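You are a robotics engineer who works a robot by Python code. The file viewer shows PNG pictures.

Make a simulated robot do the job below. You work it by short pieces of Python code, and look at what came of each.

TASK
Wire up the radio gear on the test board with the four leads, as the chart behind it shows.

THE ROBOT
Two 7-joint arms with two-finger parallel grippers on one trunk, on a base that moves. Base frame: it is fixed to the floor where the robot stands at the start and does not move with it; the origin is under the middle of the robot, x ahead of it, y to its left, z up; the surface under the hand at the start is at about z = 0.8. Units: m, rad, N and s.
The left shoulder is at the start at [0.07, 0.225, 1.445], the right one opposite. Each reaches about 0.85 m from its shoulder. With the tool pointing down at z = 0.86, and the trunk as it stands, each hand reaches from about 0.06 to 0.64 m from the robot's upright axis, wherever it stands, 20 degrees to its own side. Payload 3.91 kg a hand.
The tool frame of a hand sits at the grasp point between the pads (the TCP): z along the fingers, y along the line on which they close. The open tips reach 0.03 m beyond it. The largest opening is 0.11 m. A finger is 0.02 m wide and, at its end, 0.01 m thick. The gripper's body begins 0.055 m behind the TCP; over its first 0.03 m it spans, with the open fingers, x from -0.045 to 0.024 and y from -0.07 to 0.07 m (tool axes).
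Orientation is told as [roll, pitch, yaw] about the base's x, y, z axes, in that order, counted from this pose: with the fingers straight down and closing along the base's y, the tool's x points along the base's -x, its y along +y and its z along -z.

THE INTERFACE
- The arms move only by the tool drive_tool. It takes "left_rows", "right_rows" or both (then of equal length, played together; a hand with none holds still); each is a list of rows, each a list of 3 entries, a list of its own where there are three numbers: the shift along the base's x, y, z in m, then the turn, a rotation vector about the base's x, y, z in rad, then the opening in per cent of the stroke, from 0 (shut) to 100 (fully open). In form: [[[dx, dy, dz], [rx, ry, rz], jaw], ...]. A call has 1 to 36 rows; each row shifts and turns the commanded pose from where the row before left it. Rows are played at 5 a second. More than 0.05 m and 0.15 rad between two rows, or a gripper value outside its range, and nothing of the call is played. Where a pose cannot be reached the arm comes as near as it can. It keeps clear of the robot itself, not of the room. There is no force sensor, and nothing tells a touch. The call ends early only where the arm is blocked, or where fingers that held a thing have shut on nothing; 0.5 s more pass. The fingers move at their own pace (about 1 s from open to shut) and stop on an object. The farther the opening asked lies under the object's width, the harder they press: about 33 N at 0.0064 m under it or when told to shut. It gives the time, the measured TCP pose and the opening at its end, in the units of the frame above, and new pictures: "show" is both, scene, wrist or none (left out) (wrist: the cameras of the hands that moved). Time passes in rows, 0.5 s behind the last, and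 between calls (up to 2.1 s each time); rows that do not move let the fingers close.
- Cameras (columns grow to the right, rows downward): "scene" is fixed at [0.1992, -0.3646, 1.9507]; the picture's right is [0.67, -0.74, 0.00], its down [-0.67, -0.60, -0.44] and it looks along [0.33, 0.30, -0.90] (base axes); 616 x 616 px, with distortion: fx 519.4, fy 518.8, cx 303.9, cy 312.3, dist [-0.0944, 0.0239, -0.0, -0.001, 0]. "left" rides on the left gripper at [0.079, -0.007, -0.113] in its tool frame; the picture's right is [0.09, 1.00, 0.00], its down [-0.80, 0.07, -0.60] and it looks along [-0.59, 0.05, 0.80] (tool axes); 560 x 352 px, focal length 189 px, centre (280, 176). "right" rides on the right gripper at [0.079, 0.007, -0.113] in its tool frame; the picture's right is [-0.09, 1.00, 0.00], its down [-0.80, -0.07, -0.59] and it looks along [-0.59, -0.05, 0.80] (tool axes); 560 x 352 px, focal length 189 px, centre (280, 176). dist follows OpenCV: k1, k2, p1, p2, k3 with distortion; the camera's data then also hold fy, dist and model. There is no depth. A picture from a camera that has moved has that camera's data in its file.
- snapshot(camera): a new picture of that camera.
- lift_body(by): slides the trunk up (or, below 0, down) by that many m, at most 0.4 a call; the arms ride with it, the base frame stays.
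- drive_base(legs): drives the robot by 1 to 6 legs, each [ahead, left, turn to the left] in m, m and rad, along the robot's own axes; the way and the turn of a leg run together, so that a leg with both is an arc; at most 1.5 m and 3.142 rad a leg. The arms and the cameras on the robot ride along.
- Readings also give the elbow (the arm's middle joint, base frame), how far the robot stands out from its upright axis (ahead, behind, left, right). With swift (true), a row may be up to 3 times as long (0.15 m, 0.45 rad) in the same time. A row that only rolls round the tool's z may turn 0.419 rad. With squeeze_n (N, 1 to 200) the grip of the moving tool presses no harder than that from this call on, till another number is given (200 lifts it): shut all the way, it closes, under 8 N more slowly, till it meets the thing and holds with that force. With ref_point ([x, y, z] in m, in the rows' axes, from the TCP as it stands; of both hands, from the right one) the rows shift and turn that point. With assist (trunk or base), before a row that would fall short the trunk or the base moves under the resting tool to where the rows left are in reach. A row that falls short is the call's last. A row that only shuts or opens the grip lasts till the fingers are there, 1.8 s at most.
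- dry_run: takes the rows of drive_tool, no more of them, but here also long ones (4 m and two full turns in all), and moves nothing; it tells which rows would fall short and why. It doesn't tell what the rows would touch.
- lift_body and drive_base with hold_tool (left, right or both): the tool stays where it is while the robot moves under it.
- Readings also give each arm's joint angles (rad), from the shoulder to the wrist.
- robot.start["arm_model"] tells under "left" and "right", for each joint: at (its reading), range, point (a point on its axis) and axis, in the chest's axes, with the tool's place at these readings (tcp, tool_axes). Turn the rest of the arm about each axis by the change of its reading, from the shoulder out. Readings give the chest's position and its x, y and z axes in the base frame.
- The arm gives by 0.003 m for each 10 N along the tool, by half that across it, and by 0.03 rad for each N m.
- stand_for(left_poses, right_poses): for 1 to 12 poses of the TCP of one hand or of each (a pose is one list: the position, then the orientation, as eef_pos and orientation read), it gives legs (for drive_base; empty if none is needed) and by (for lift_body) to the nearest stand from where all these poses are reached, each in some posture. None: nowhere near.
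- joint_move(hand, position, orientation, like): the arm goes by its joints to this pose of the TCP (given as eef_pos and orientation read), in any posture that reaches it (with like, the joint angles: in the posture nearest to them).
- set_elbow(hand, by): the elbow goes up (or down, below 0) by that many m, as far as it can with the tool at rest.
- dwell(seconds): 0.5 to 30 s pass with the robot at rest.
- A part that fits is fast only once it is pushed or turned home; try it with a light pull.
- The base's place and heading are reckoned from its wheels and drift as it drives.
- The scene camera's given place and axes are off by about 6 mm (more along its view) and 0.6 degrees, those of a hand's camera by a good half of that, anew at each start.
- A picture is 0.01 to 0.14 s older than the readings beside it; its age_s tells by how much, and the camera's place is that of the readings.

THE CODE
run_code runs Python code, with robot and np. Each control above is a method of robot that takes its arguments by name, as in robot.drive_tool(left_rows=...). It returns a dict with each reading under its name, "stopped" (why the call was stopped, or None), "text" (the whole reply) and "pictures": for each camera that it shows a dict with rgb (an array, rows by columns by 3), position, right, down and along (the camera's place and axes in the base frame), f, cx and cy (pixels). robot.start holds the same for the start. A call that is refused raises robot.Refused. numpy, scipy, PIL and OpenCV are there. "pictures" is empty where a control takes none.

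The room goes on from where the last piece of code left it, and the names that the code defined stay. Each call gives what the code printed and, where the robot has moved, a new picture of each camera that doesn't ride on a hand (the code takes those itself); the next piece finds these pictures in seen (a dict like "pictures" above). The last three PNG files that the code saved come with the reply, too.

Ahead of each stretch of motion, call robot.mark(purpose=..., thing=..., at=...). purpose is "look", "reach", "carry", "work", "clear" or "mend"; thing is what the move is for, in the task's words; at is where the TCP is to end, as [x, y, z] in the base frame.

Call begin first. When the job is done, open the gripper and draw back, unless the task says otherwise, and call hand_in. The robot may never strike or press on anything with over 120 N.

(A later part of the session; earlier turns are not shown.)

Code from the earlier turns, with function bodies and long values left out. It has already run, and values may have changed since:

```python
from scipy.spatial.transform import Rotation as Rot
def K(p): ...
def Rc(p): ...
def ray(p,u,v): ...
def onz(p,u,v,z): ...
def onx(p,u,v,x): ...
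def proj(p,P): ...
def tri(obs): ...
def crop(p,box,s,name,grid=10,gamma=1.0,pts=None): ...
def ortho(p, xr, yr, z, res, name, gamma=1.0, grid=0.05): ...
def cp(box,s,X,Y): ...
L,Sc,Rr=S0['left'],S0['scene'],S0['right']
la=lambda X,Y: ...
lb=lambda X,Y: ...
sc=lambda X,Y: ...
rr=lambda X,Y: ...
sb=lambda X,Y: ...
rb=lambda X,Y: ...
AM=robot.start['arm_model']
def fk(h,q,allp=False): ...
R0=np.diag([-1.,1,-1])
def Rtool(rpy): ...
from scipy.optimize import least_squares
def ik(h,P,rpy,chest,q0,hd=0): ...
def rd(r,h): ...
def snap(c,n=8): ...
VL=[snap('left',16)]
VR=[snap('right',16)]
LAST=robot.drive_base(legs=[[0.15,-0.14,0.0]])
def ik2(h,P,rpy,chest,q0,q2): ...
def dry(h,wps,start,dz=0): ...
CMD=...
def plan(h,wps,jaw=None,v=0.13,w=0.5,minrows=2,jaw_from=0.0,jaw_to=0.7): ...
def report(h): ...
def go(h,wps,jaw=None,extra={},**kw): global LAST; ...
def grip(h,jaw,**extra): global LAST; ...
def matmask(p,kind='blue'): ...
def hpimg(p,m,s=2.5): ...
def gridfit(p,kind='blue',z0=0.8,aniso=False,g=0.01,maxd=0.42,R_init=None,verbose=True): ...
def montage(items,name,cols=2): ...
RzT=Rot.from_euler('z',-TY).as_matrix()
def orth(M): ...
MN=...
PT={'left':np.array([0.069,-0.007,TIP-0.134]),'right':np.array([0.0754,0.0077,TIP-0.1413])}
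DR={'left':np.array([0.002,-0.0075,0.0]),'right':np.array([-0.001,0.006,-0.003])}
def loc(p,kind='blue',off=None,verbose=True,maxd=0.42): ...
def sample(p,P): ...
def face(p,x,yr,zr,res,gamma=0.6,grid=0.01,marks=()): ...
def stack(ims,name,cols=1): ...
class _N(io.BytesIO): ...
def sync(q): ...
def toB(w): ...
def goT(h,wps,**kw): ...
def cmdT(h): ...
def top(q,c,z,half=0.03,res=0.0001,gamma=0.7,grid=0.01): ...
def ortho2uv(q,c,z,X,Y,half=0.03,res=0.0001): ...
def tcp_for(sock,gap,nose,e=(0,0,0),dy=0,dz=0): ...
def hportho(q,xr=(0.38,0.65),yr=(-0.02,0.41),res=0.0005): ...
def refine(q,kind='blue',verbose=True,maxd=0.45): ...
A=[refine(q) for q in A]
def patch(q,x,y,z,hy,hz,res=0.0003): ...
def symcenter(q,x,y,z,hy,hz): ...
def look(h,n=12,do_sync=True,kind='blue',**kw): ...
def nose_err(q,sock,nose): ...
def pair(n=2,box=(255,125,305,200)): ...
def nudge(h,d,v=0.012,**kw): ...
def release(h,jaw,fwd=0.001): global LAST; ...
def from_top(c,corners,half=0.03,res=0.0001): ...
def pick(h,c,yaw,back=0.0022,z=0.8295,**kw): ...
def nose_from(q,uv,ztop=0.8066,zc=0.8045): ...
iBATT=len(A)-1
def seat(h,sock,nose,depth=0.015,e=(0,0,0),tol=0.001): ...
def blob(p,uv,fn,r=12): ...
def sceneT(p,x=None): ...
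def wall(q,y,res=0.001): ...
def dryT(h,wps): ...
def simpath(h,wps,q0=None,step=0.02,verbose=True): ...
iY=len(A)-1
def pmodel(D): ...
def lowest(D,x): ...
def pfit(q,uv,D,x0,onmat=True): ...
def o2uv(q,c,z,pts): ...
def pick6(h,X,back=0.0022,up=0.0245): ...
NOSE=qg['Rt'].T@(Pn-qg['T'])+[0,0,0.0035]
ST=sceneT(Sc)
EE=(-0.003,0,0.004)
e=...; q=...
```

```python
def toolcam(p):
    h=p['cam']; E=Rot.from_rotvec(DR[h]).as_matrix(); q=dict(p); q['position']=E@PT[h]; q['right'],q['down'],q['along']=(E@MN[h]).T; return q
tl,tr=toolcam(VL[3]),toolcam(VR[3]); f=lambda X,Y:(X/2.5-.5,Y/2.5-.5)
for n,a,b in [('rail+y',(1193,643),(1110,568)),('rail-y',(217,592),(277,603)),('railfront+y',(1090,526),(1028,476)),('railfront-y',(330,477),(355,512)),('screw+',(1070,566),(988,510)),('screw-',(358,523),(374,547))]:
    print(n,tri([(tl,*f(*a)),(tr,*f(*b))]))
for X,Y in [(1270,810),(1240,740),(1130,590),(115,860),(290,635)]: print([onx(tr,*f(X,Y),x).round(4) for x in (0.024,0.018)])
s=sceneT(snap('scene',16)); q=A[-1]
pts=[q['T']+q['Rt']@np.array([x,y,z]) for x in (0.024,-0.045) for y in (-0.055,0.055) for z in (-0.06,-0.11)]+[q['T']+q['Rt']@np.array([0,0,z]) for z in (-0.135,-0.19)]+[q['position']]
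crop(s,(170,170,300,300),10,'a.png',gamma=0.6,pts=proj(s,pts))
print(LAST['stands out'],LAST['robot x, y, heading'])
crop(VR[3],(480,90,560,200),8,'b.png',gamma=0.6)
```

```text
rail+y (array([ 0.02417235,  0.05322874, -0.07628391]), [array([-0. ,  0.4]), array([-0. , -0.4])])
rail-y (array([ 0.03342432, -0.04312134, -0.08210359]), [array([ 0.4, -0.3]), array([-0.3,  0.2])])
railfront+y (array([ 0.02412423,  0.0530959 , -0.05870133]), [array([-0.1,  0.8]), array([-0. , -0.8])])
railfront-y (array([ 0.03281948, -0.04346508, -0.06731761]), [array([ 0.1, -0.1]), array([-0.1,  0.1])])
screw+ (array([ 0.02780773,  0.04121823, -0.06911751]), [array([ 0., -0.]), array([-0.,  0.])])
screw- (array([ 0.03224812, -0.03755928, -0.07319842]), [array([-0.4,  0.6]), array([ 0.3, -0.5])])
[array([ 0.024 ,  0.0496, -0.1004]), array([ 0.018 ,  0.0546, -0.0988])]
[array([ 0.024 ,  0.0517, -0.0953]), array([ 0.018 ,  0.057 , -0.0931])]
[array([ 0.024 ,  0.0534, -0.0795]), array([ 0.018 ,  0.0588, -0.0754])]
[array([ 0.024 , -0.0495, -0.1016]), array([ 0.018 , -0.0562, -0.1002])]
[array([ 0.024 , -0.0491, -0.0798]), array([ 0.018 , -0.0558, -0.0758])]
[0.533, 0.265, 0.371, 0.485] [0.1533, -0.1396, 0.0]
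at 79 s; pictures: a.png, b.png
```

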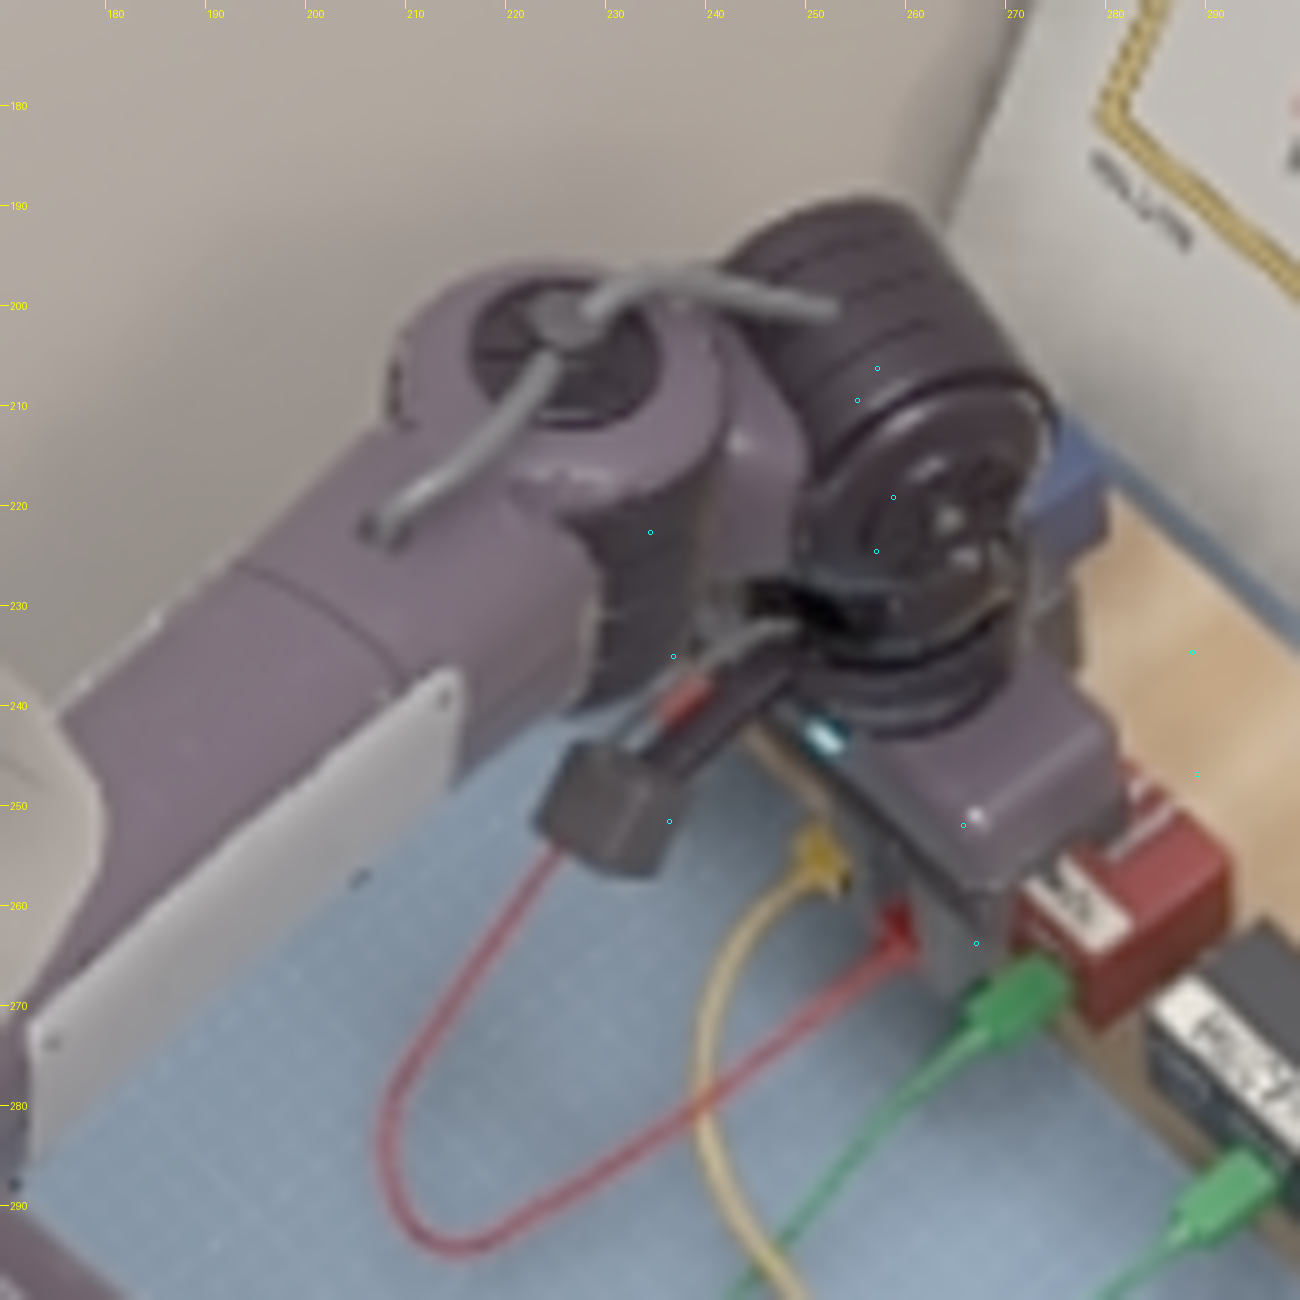

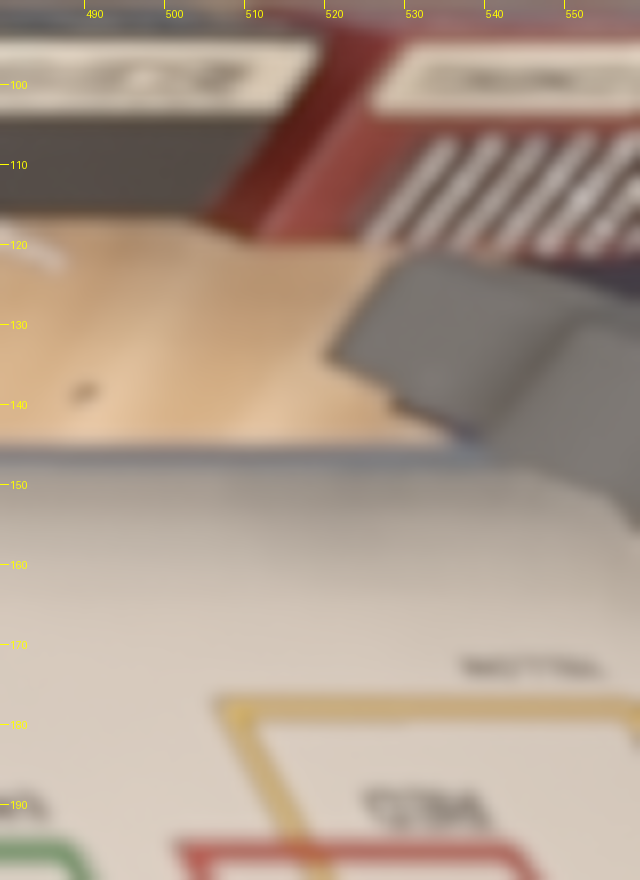

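```python
T0=cmdT('left')[0]
for yaw_ in (2.4,2.65,2.9):
    print(yaw_,dryT('left',[[*(T0+[0,0,0.022]),0],[0.54,0.21,0.895,0.9],[0.43,0.205,0.885,2.0],[0.382,0.202,0.857,yaw_],[0.382,0.202,0.829,yaw_],[0.42,0.25,0.875,1.9],[0.52,0.31,0.89,0.8],[0.59,0.33,0.87,0.1],[0.626,0.361,0.867,0]]))
simpath('left',[[*(T0+[0,0,0.022]),0],[0.54,0.21,0.895,0.9],[0.43,0.205,0.885,2.0],[0.382,0.202,0.857,2.65],[0.382,0.202,0.829,2.65]])
```

```text
2.4 every row is in reach
2.65 every row is in reach
2.9 every row is in reach
[0.624 0.216 0.889 0.    0.    0.   ] [ 0.19  0.12  0.17  1.2  -0.49 -1.4   0.21] 0.0 elbow [0.29 0.15 1.16] j5 [0.552 0.231 1.092]
[0.54  0.21  0.895 0.    0.    0.9  ] [-0.11 -0.01  0.23  1.57 -0.11 -1.46  0.68] 0.0 elbow [0.2  0.1  1.14] j5 [0.467 0.194 1.093]
[0.43  0.205 0.885 0.    0.    2.   ] [-0.39 -0.2   0.29  1.81  0.37 -1.37  1.2 ] 0.0 elbow [0.13 0.04 1.16] j5 [0.379 0.152 1.09 ]
[0.382 0.202 0.857 0.    0.    2.65 ] [-0.44 -0.35  0.42  1.8   0.36 -1.24  1.69] 0.0 elbow [0.12 0.   1.18] j5 [0.341 0.144 1.072]
[0.382 0.202 0.829 0.    0.    2.65 ] [-0.4  -0.35  0.47  1.69  0.29 -1.17  1.73] 0.0 elbow [0.13 0.   1.17] j5 [0.34  0.147 1.048]
at 79 s; pictures: scene
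```

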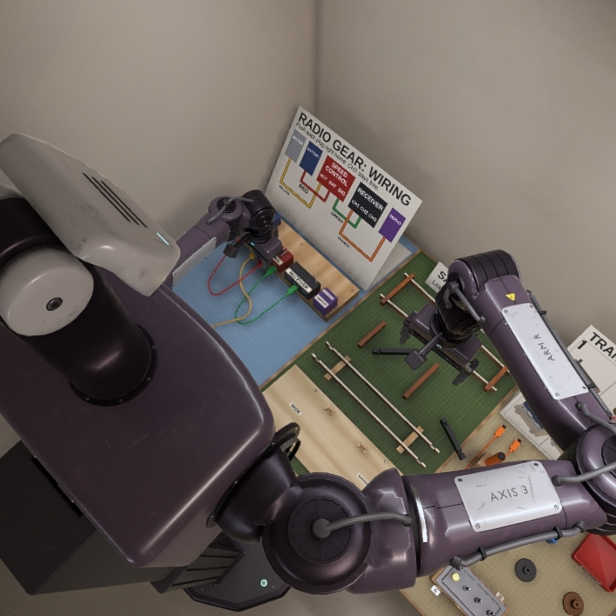

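```python
T0=cmdT('left')[0]
robot.mark(purpose='clear',thing='red lead plug in BAT',at=toB(T0+[0,0,0.022]))
release('left',18.5,fwd=0.0005)
assert LAST['left_width']>0.018
gp=np.array([0.388,0.2]); gy=2.6
robot.mark(purpose='reach',thing='yellow lead, second plug',at=toB([*gp,0.83]))
goT('left',[[*(T0+[0,0,0.022]),0],[0.54,0.21,0.895,0.9],[0.435,0.203,0.885,2.0],[*gp,0.86,gy]],jaw=30,jaw_from=0.3,jaw_to=0.6,v=0.11,w=0.68)
q=look('left')
crop(q,(0,0,560,260),2.5,'a.png',grid=20)
stack([top(q,gp,0.810),crop(q,(250,110,310,170),10,_N(),gamma=0.6)],'b.png',2)
```

```text
w 0.021
t 86.8 cmd [0.4042 0.1649 0.86  ] [0.    0.    2.512] read [0.4011 0.1678 0.8615] [9.000e-03 1.000e-03 2.509e+00] w 0.0338 stopped None
   q [-0.529, -0.164, 0.382, 1.815, -0.209, -1.264, 2.299] elbow [0.089, 0.0399, 1.1779] chest [0.1566, -0.1409, 1.4441] {"left joints allow a turn about the tool's z of": [6.283, 0.0]}
fit 11.6>11.6 TCP(T) [0.3903 0.2008 0.8598] [0.0076 0.0043 2.5978] res [ 0.0049 -0.002  -0.0003] rot [-0.0005  0.0033  0.0004]
at 87 s; pictures: scene, a.png, b.png
```

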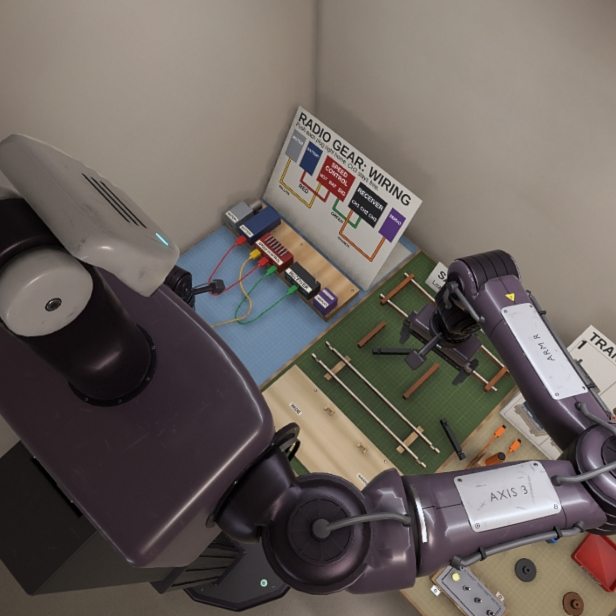

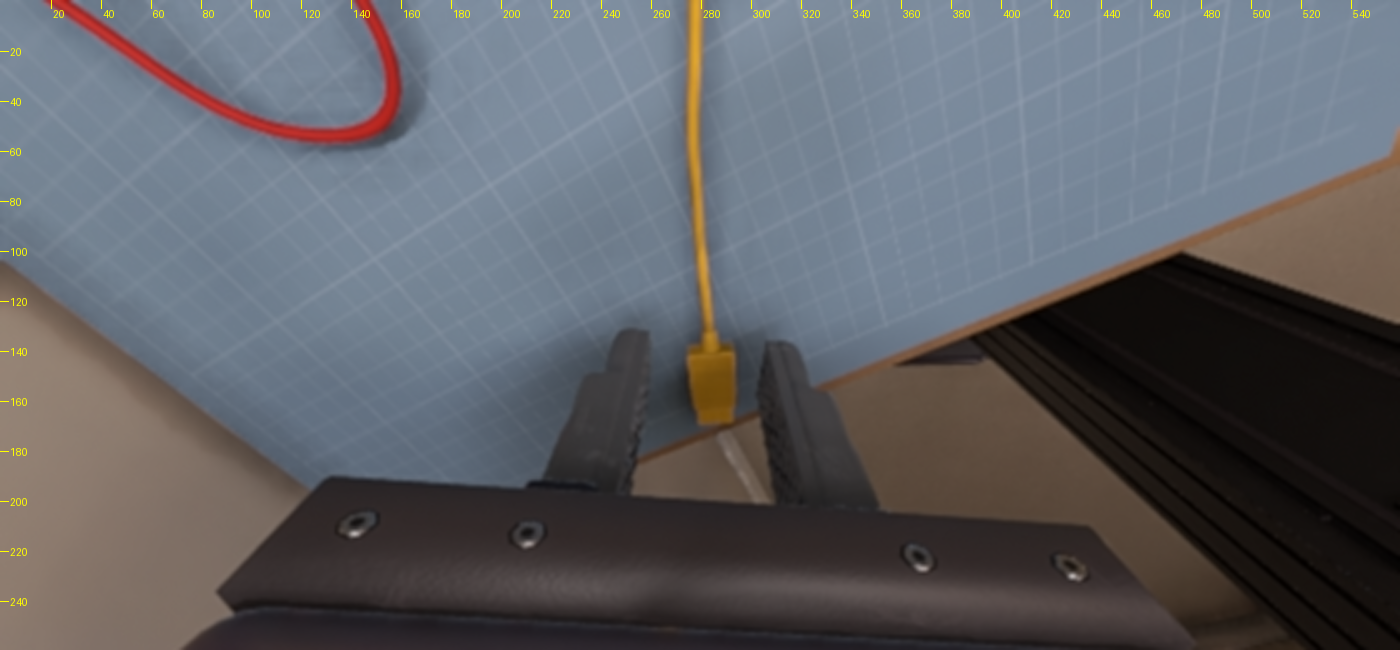

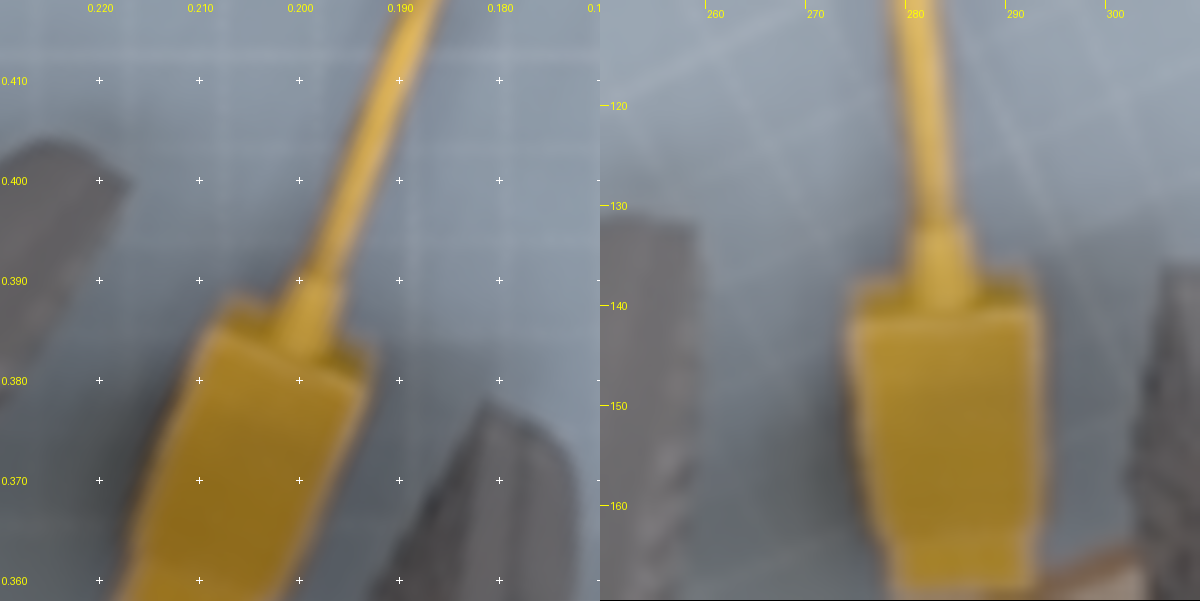

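```python
gp=np.array([0.372,0.2053]); iY1=len(A)-1
stack([top(q,gp,0.810,half=0.025,res=0.00007),top(A[iY],(0.4543,0.2675),0.81,half=0.025,res=0.00007)],'b.png',2)
crop(q,(275,165,325,210),20,'a.png',grid=5,gamma=0.7)
```

```text
at 87 s; pictures: b.png, a.png
```

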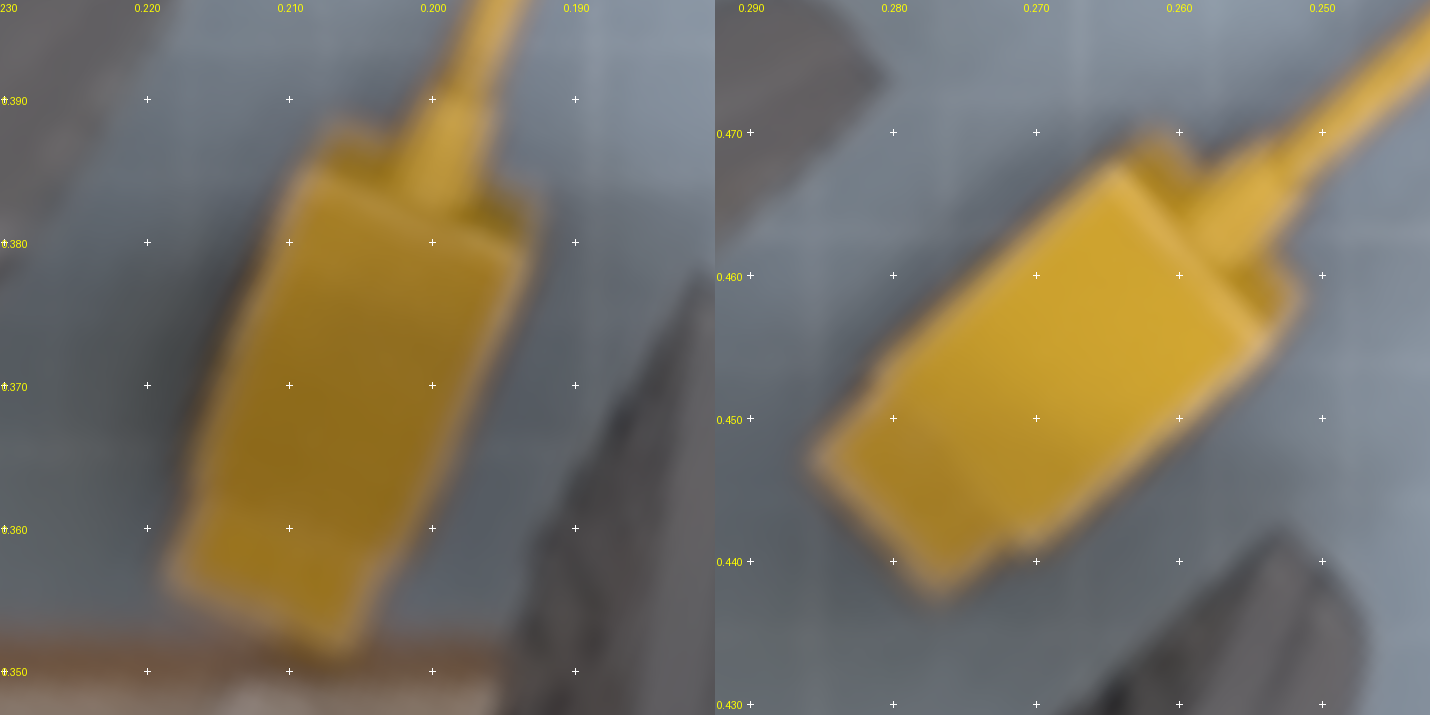

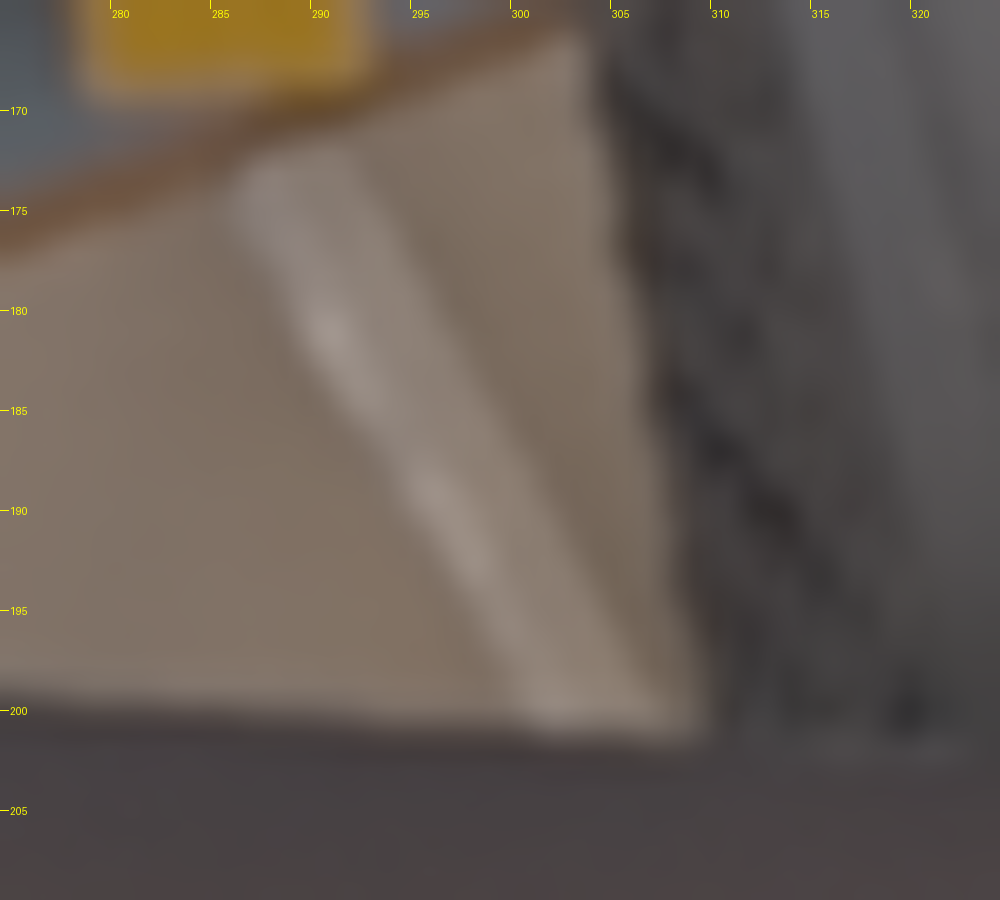

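```python
print([onz(q,*cp((275,165),20,*p),0.085).round(4) for p in [(232,195),(410,510),(515,715)]],[onz(q,*cp((275,165),20,*p),0.0).round(4) for p in [(352,160),(520,455),(650,680)]])
gp,gy=from_top(gp,[(178,488),(398,567),(305,160),(530,247)],half=0.025,res=0.00007)
g=gp-0.0025*np.array([np.cos(gy),np.sin(gy)])
goT('left',[[*(g+[0.002,-0.0005]),0.845,gy],[*g,0.8295,gy]],v=0.05); grip('left',0); qg=look('left')
stack([crop(a,(255,125,305,200),10,_N(),gamma=0.5) for a in (A[iBATT-1],A[iY+1],qg)],'b.png',3)
```

```text
[array([-0.1457,  0.4179,  0.085 ]), array([-0.279 ,  0.4196,  0.085 ]), array([-0.3741,  0.4239,  0.085 ])] [array([-0.2079,  0.4022, -0.    ]), array([-0.3437,  0.401 ,  0.    ]), array([-0.4593,  0.3995,  0.    ])]
centre [0.3714 0.2056] yaw 2.761 L 0.0244 W 0.0164
t 88.1 cmd [0.3904 0.1708 0.8295] [0.    0.    2.673] read [0.3857 0.1734 0.8321] [ 2.000e-03 -8.000e-03  2.674e+00] w 0.0338 stopped None
   q [-0.532, -0.157, 0.386, 1.723, -0.162, -1.173, 2.414] elbow [0.0885, 0.0441, 1.1796] chest [0.1577, -0.1387, 1.4448] {"left joints allow a turn about the tool's z of": [6.283, 0.0]}
t 88.9 cmd [0.3904 0.1708 0.8295] [0.    0.    2.673] read [0.3853 0.1733 0.8318] [ 2.000e-03 -9.000e-03  2.674e+00] w 0.0159 stopped None
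   q [-0.534, -0.157, 0.386, 1.723, -0.161, -1.171, 2.412] elbow [0.0885, 0.0441, 1.1796] chest [0.1577, -0.1388, 1.4448] {"left joints allow a turn about the tool's z of": [6.283, 0.0]}
fit 12.9>12.9 TCP(T) [0.3732 0.2049 0.8303] [ 3.0000e-04 -5.9000e-03  2.7627e+00] res [ 0.0046 -0.0017 -0.0007] rot [-0.0006  0.0024 -0.0001]
at 89 s; pictures: scene, b.png
```

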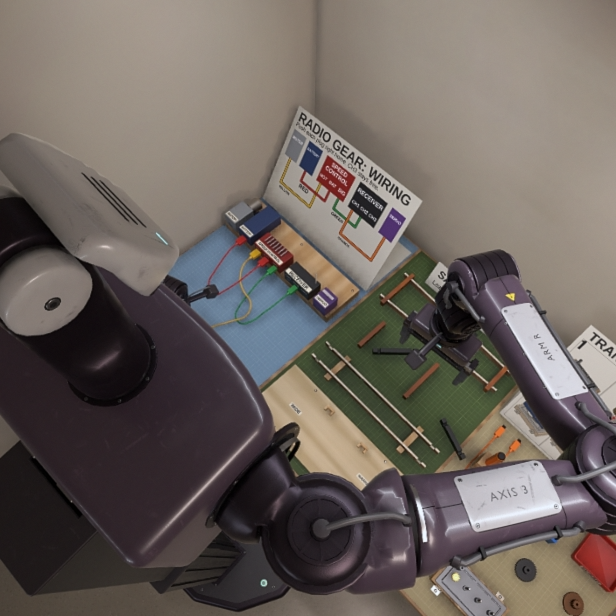

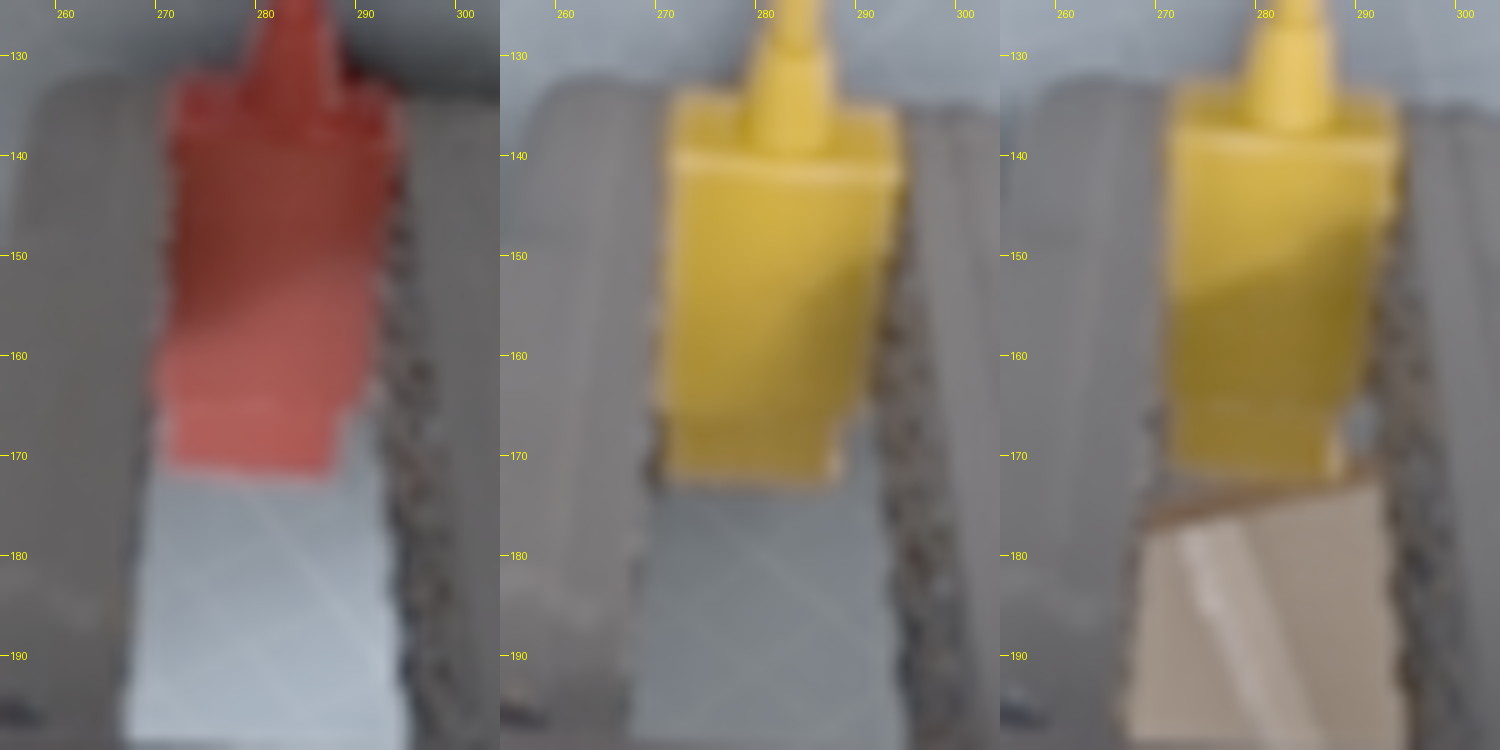

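```python
NOSE=nose_from(qg,(279.5,172.2),0.8085,0.805)
robot.mark(purpose='carry',thing='yellow lead plug to MOTOR',at=toB(tcp_for('MOTOR',0.004,NOSE)[:3]))
wps=[[0.39,0.225,0.858,2.4],[0.455,0.29,0.878,1.4],[0.53,0.318,0.88,0.5],[0.585,0.33,0.878,0.03]]
simpath('left',wps)
goT('left',wps[:2],v=0.09,w=0.68)
simpath('left',wps[2:])
print(LAST['stands out'])
```

```text
nose in tool [-0.022   0.0009  0.0255]
[0.39  0.225 0.858 0.    0.    2.4  ] [-0.49 -0.1   0.43  1.76 -0.37 -1.26  2.24] 0.0 elbow [0.09 0.07 1.17] j5 [0.32  0.214 1.071]
[0.455 0.29  0.878 0.    0.    1.4  ] [-0.22  0.12  0.53  1.54 -0.92 -1.31  1.72] 0.0 elbow [0.16 0.15 1.15] j5 [0.386 0.313 1.088]
[0.53  0.318 0.88  0.    0.    0.5  ] [ 0.04  0.41  0.26  1.22 -1.11 -1.14  1.18] 0.0 elbow [0.23 0.23 1.17] j5 [0.477 0.361 1.101]
[0.585 0.33  0.878 0.    0.    0.03 ] [ 0.27  0.5   0.02  0.95 -1.06 -1.02  0.75] 0.0 elbow [0.29 0.26 1.2 ] j5 [0.537 0.372 1.107]
t 91.9 cmd [0.4789 0.2487 0.878 ] [0.    0.    1.311] read [0.4757 0.2509 0.8781] [0.000e+00 1.000e-03 1.312e+00] w 0.016 stopped None
   q [-0.23, 0.124, 0.546, 1.55, -0.967, -1.295, 1.745] elbow [0.173, 0.1307, 1.1517] chest [0.1564, -0.1406, 1.4445] {"left joints allow a turn about the tool's z of": [5.934, -2.618]}
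[0.53  0.318 0.88  0.    0.    0.5  ] [ 0.04  0.42  0.25  1.21 -1.11 -1.13  1.2 ] 0.0 elbow [0.23 0.23 1.17] j5 [0.478 0.361 1.102]
[0.585 0.33  0.878 0.    0.    0.03 ] [ 0.28  0.51  0.01  0.94 -1.06 -1.01  0.76] 0.0 elbow [0.29 0.26 1.2 ] j5 [0.538 0.372 1.108]
[0.516, 0.265, 0.474, 0.485]
at 92 s; pictures: scene
```

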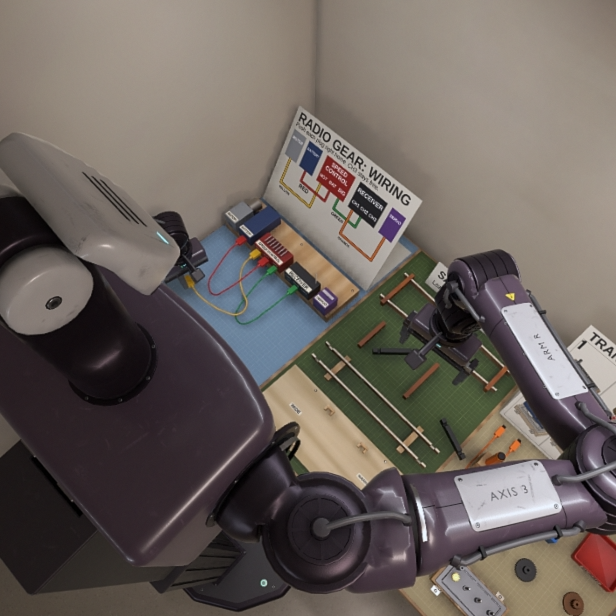

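```python
def ikj(h,w,q0,j,val):
    b=toB(w); ch=np.array(LAST['chest position']); Pt=np.array(b[:3])-ch; T=Rtool(b[3:]); rg=np.array(AM[h]['range'])
    def f(q):
        p,R=fk(h,q); return np.r_[(p-Pt)*10,Rot.from_matrix(R@T.T).as_rotvec()*2,0.0005*(q-q0),0.05*(q[j]-val)]
    s=least_squares(f,q0,bounds=(rg[:,0]+.03,rg[:,1]-.03)); return s.x,np.linalg.norm(s.fun[:6])
def showq(h,q):
    ch=np.array(LAST['chest position']); P,R,pts=fk(h,q,True)
    print(q.round(2),'tcp',(RzT@(P+ch)).round(3),Rot.from_matrix(RzT@R@R0.T).as_euler('xyz').round(2),'elbow',(RzT@(pts[3]+ch)).round(3),'j5',(RzT@(pts[4]+ch)).round(3))
qn=np.array(LAST['left_joint angles'])
W1=[0.575,0.33,0.878,0.02,0,0.05]
qt,er=ikj('left',W1,qn,6,-0.15); print(er)
for a in np.linspace(0,1,7): showq('left',qn+(qt-qn)*a)
simpath('left',[[0.612,0.36,0.868,0.02,0,0],[0.632,0.36,0.868,0.02,0,0],[0.625,0.36,0.89,0.02,0,0]],qt)
```

```text
1.8037563388063222e-07
[-0.23  0.12  0.55  1.55 -0.97 -1.3   1.74] tcp [0.449 0.292 0.88 ] [-0.01 -0.    1.4 ] elbow [0.158 0.147 1.152] j5 [0.38  0.317 1.09 ]
[-0.17  0.13  0.53  1.49 -0.86 -1.31  1.43] tcp [0.473 0.299 0.877] [-0.01 -0.01  1.18] elbow [0.177 0.15  1.15 ] j5 [0.4   0.317 1.086]
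[-0.11  0.14  0.5   1.43 -0.76 -1.32  1.11] tcp [0.496 0.306 0.875] [-0.01 -0.02  0.95] elbow [0.195 0.153 1.149] j5 [0.421 0.316 1.082]
[-0.04  0.14  0.48  1.37 -0.65 -1.33  0.8 ] tcp [0.518 0.312 0.874] [-0.   -0.02  0.73] elbow [0.214 0.157 1.149] j5 [0.441 0.315 1.081]
[ 0.02  0.15  0.46  1.3  -0.55 -1.34  0.48] tcp [0.538 0.318 0.874] [ 0.01 -0.02  0.5 ] elbow [0.232 0.16  1.15 ] j5 [0.462 0.314 1.08 ]
[ 0.08  0.16  0.44  1.24 -0.44 -1.35  0.17] tcp [0.557 0.324 0.875] [ 0.01 -0.01  0.28] elbow [0.25  0.163 1.153] j5 [0.483 0.313 1.081]
[ 0.14  0.16  0.42  1.18 -0.34 -1.36 -0.15] tcp [0.575 0.33  0.878] [ 0.02 -0.    0.05] elbow [0.268 0.166 1.156] j5 [0.503 0.311 1.083]
[0.612 0.36  0.868 0.02  0.    0.   ] [ 0.32  0.26  0.37  0.89 -0.3  -1.27 -0.23] 0.0 elbow [0.32 0.2  1.18] j5 [0.542 0.339 1.08 ]
[0.632 0.36  0.868 0.02  0.    0.   ] [ 0.41  0.27  0.33  0.78 -0.27 -1.23 -0.24] 0.0 elbow [0.34 0.2  1.19] j5 [0.563 0.339 1.082]
[0.625 0.36  0.89  0.02  0.    0.   ] [ 0.35  0.25  0.37  0.93 -0.31 -1.33 -0.23] 0.0 elbow [0.32 0.2  1.18] j5 [0.554 0.34  1.098]
at 92 s; pictures: none, as the robot has not moved
```

```python
b=toB(W1)
LAST=robot.joint_move(hand='left',position=[float(x) for x in b[:3]],orientation=[float(x) for x in b[3:]],like=qt.tolist())
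CMD['left'][0]=np.array(b[:3]); CMD['left'][1]=Rot.from_euler('xyz',b[3:]); report('left')
print(LAST['stands out'],'beyond TCP',LAST['stands out'][2]+LAST['robot x, y, heading'][1]-LAST['left_eef_pos'][1])
q=look('left'); nose_err(q,'MOTOR',NOSE); pair(2)
crop(q,(0,0,560,352),2.5,'a.png',grid=20)
print(symcenter(q,0.640,0.3613,0.8425,0.012,0.0075),symcenter(A[iBATT],0.640,0.3613,0.8425,0.012,0.0075))
```

```text
t 95.2 cmd [0.6019 0.2779 0.878 ] [ 0.02   0.    -0.038] read [0.6025 0.2783 0.8768] [ 0.019  0.003 -0.038] w 0.016 stopped None
   q [0.129, 0.157, 0.431, 1.206, -0.356, -1.368, -0.138] elbow [0.2793, 0.1376, 1.1545] chest [0.1589, -0.1401, 1.444] {}
[0.517, 0.265, 0.474, 0.484] beyond TCP 0.05609999999999998
fit 11.0>11.2 TCP(T) [0.5779 0.3274 0.877 ] [0.0179 0.0069 0.0503] res [ 0.0024 -0.003  -0.0004] rot [-0.0013  0.0029 -0.0005]
nose - mouth (mm) [-40.3 -31.4   8.9]
(array([0.64      , 0.35948555, 0.83649238]), np.float64(1.2716920375823975)) (array([0.64      , 0.36134552, 0.84258048]), np.float64(0.04353519529104233))
at 95 s; pictures: scene, b.png, a.png
```

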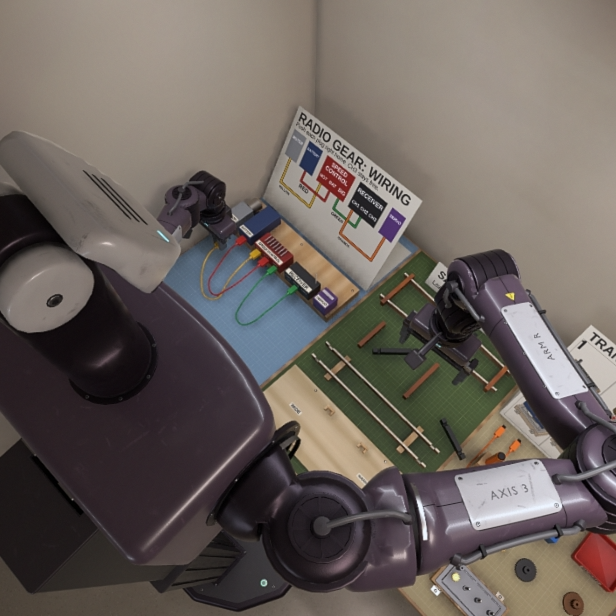

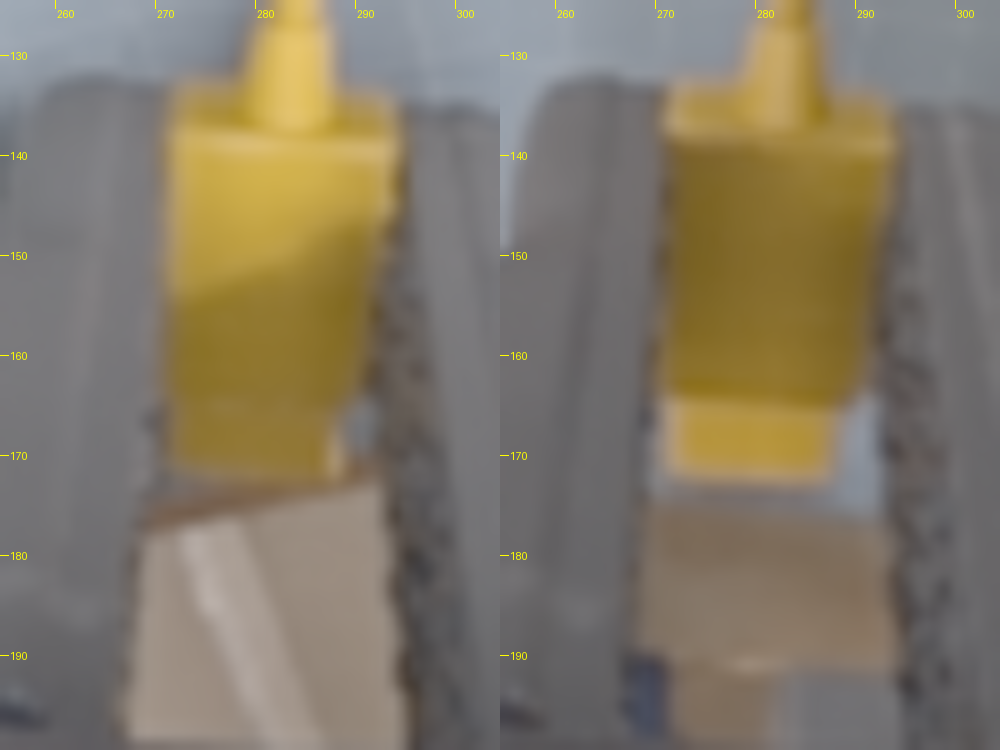

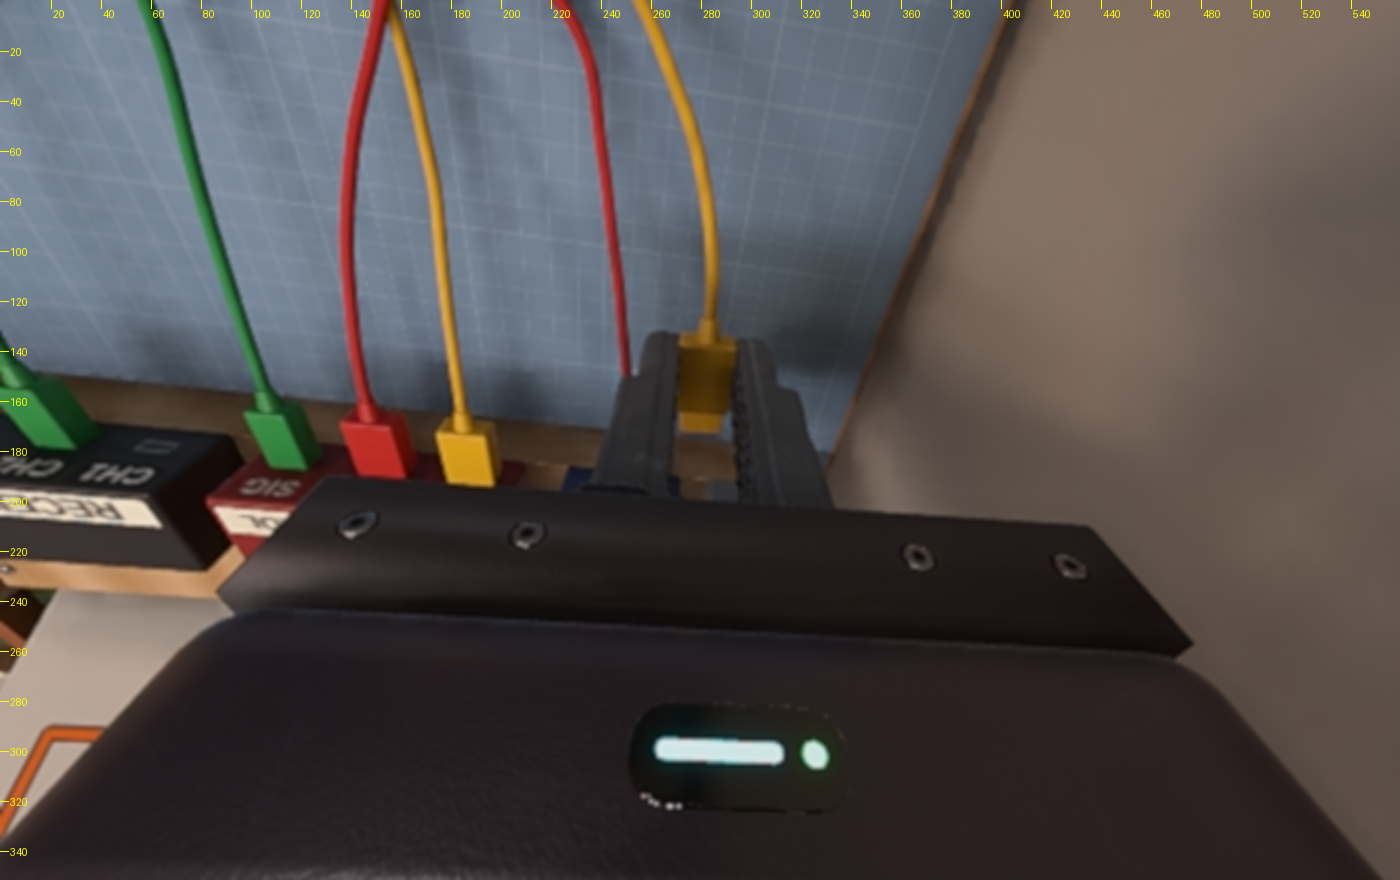

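```python
EE=(0.028,0,0)
t=tcp_for('MOTOR',0.004,NOSE,EE)
goT('left',[[0.600,0.352,0.871,0.026,0,0.01],t],v=0.03)
print(LAST['stands out'],'beyond TCP',LAST['stands out'][2]+LAST['robot x, y, heading'][1]-LAST['left_eef_pos'][1])
q=look('left'); nose_err(q,'MOTOR',NOSE); pair(2)
crop(q,(0,0,560,352),2.5,'a.png',grid=20)
```

```text
t 97.7 cmd [0.6434 0.304  0.8679] [ 0.028  0.    -0.088] read [0.6401 0.3077 0.8693] [ 0.03  -0.011 -0.088] w 0.016 stopped None
   q [0.288, 0.255, 0.38, 0.946, -0.34, -1.267, -0.199] elbow [0.3222, 0.1653, 1.1737] chest [0.1594, -0.1398, 1.444] {"left joints allow a turn about the tool's z of": [5.061, -5.934]}
[0.533, 0.265, 0.504, 0.484] beyond TCP 0.05670000000000003
fit 10.8>10.9 TCP(T) [0.6139 0.3607 0.8682] [ 0.0278 -0.0062  0.0009] res [ 0.0025 -0.0028 -0.0007] rot [-0.0017  0.0048  0.0001]
nose - mouth (mm) [-4.   1.1  0.4]
at 98 s; pictures: scene, b.png, a.png
```

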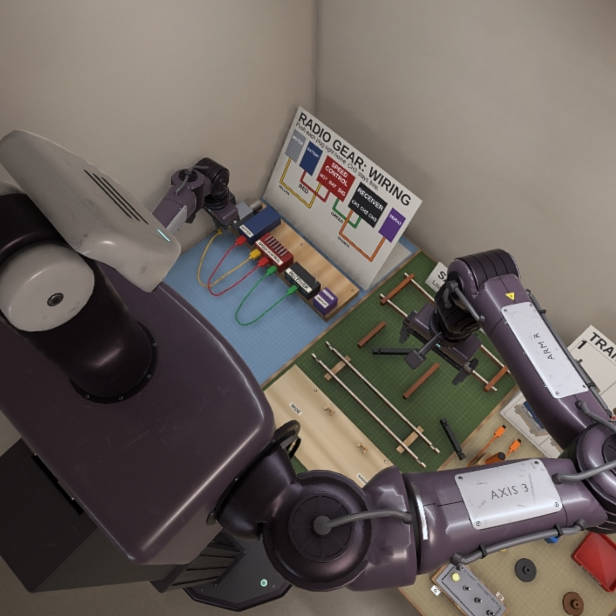

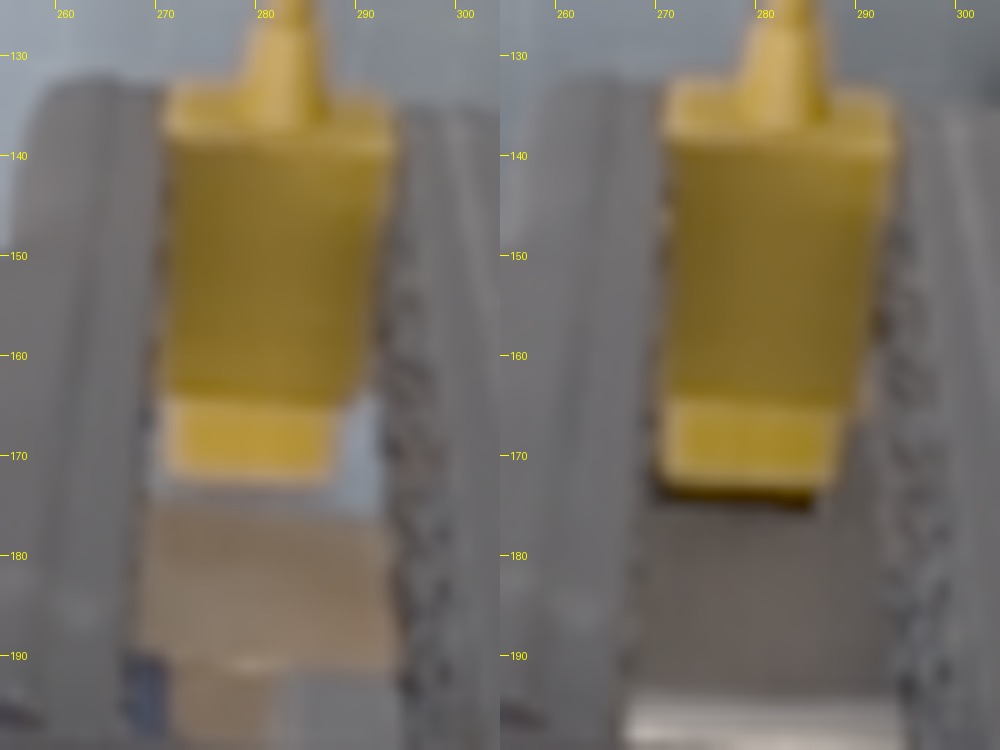

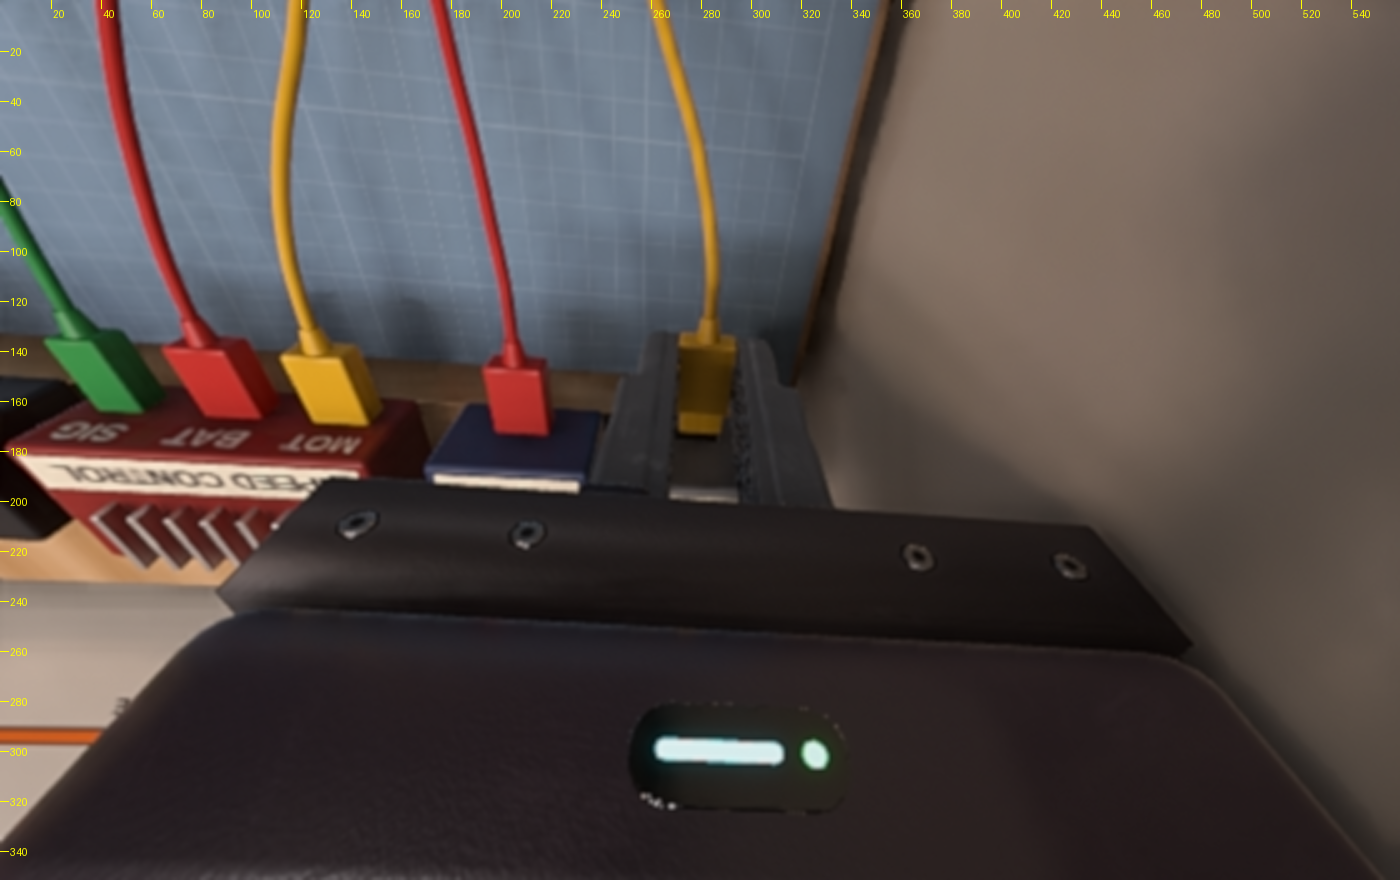

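```python
EE=(0.022,-0.003,0)
robot.mark(purpose='work',thing='yellow lead plug into MOTOR',at=toB(tcp_for('MOTOR',-0.008,NOSE,EE)[:3]))
e=seat('left','MOTOR',NOSE,0.015,EE)
if e[0]>0.0073:
    goT('left',[tcp_for('MOTOR',-0.0066,NOSE,EE)],v=0.02)
    q=look('left',do_sync=False); e=nose_err(q,'MOTOR',NOSE)
pair(3)
```

```text
t 98.6 cmd [0.6465 0.3039 0.8679] [ 0.022 -0.003 -0.088] read [0.6431 0.3058 0.8679] [ 0.022 -0.001 -0.088] w 0.016 stopped None
   q [0.307, 0.258, 0.375, 0.92, -0.337, -1.269, -0.201] elbow [0.329, 0.1667, 1.1735] chest [0.1593, -0.1399, 1.444] {"left joints allow a turn about the tool's z of": [5.061, -5.934]}
fit 10.9>11.2 TCP(T) [0.6166 0.3595 0.8671] [0.0212 0.0011 0.0013] res [ 0.0029 -0.002  -0.0005] rot [-0.0011  0.0021  0.0007]
nose - mouth (mm) [-1.4 -0.3 -0.8]
t 100.4 cmd [0.6622 0.3025 0.8679] [ 0.022 -0.003 -0.089] read [0.6528 0.3055 0.8701] [ 0.022  0.013 -0.085] w 0.0159 stopped None
   q [0.367, 0.274, 0.339, 0.838, -0.312, -1.262, -0.204] elbow [0.3451, 0.1745, 1.1824] chest [0.1546, -0.1391, 1.4448] {"left joints allow a turn about the tool's z of": [5.061, -5.934]}
fit 11.5>11.6 TCP(T) [0.626  0.3599 0.8683] [0.0204 0.014  0.0029] res [ 0.0028 -0.0022 -0.0012] rot [-0.0026  0.0025 -0.0001]
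nose - mouth (mm) [7.7 0.1 0.1]
t 102.0 cmd [0.6539 0.3032 0.8679] [ 0.022 -0.003 -0.088] read [0.6523 0.3056 0.8699] [ 0.025 -0.008 -0.089] w 0.0159 stopped None
   q [0.33, 0.264, 0.365, 0.895, -0.332, -1.26, -0.202] elbow [0.333, 0.1695, 1.178] chest [0.1607, -0.1383, 1.4457] {"left joints allow a turn about the tool's z of": [5.061, -5.934]}
fit 11.5>11.6 TCP(T) [0.6256 0.3599 0.8681] [ 0.0213 -0.0031 -0.0003] res [ 0.0027 -0.0019 -0.0006] rot [-0.0029  0.0045  0.0004]
nose - mouth (mm) [7.7 0.1 0.2]
at 102 s; pictures: scene, b.png
```

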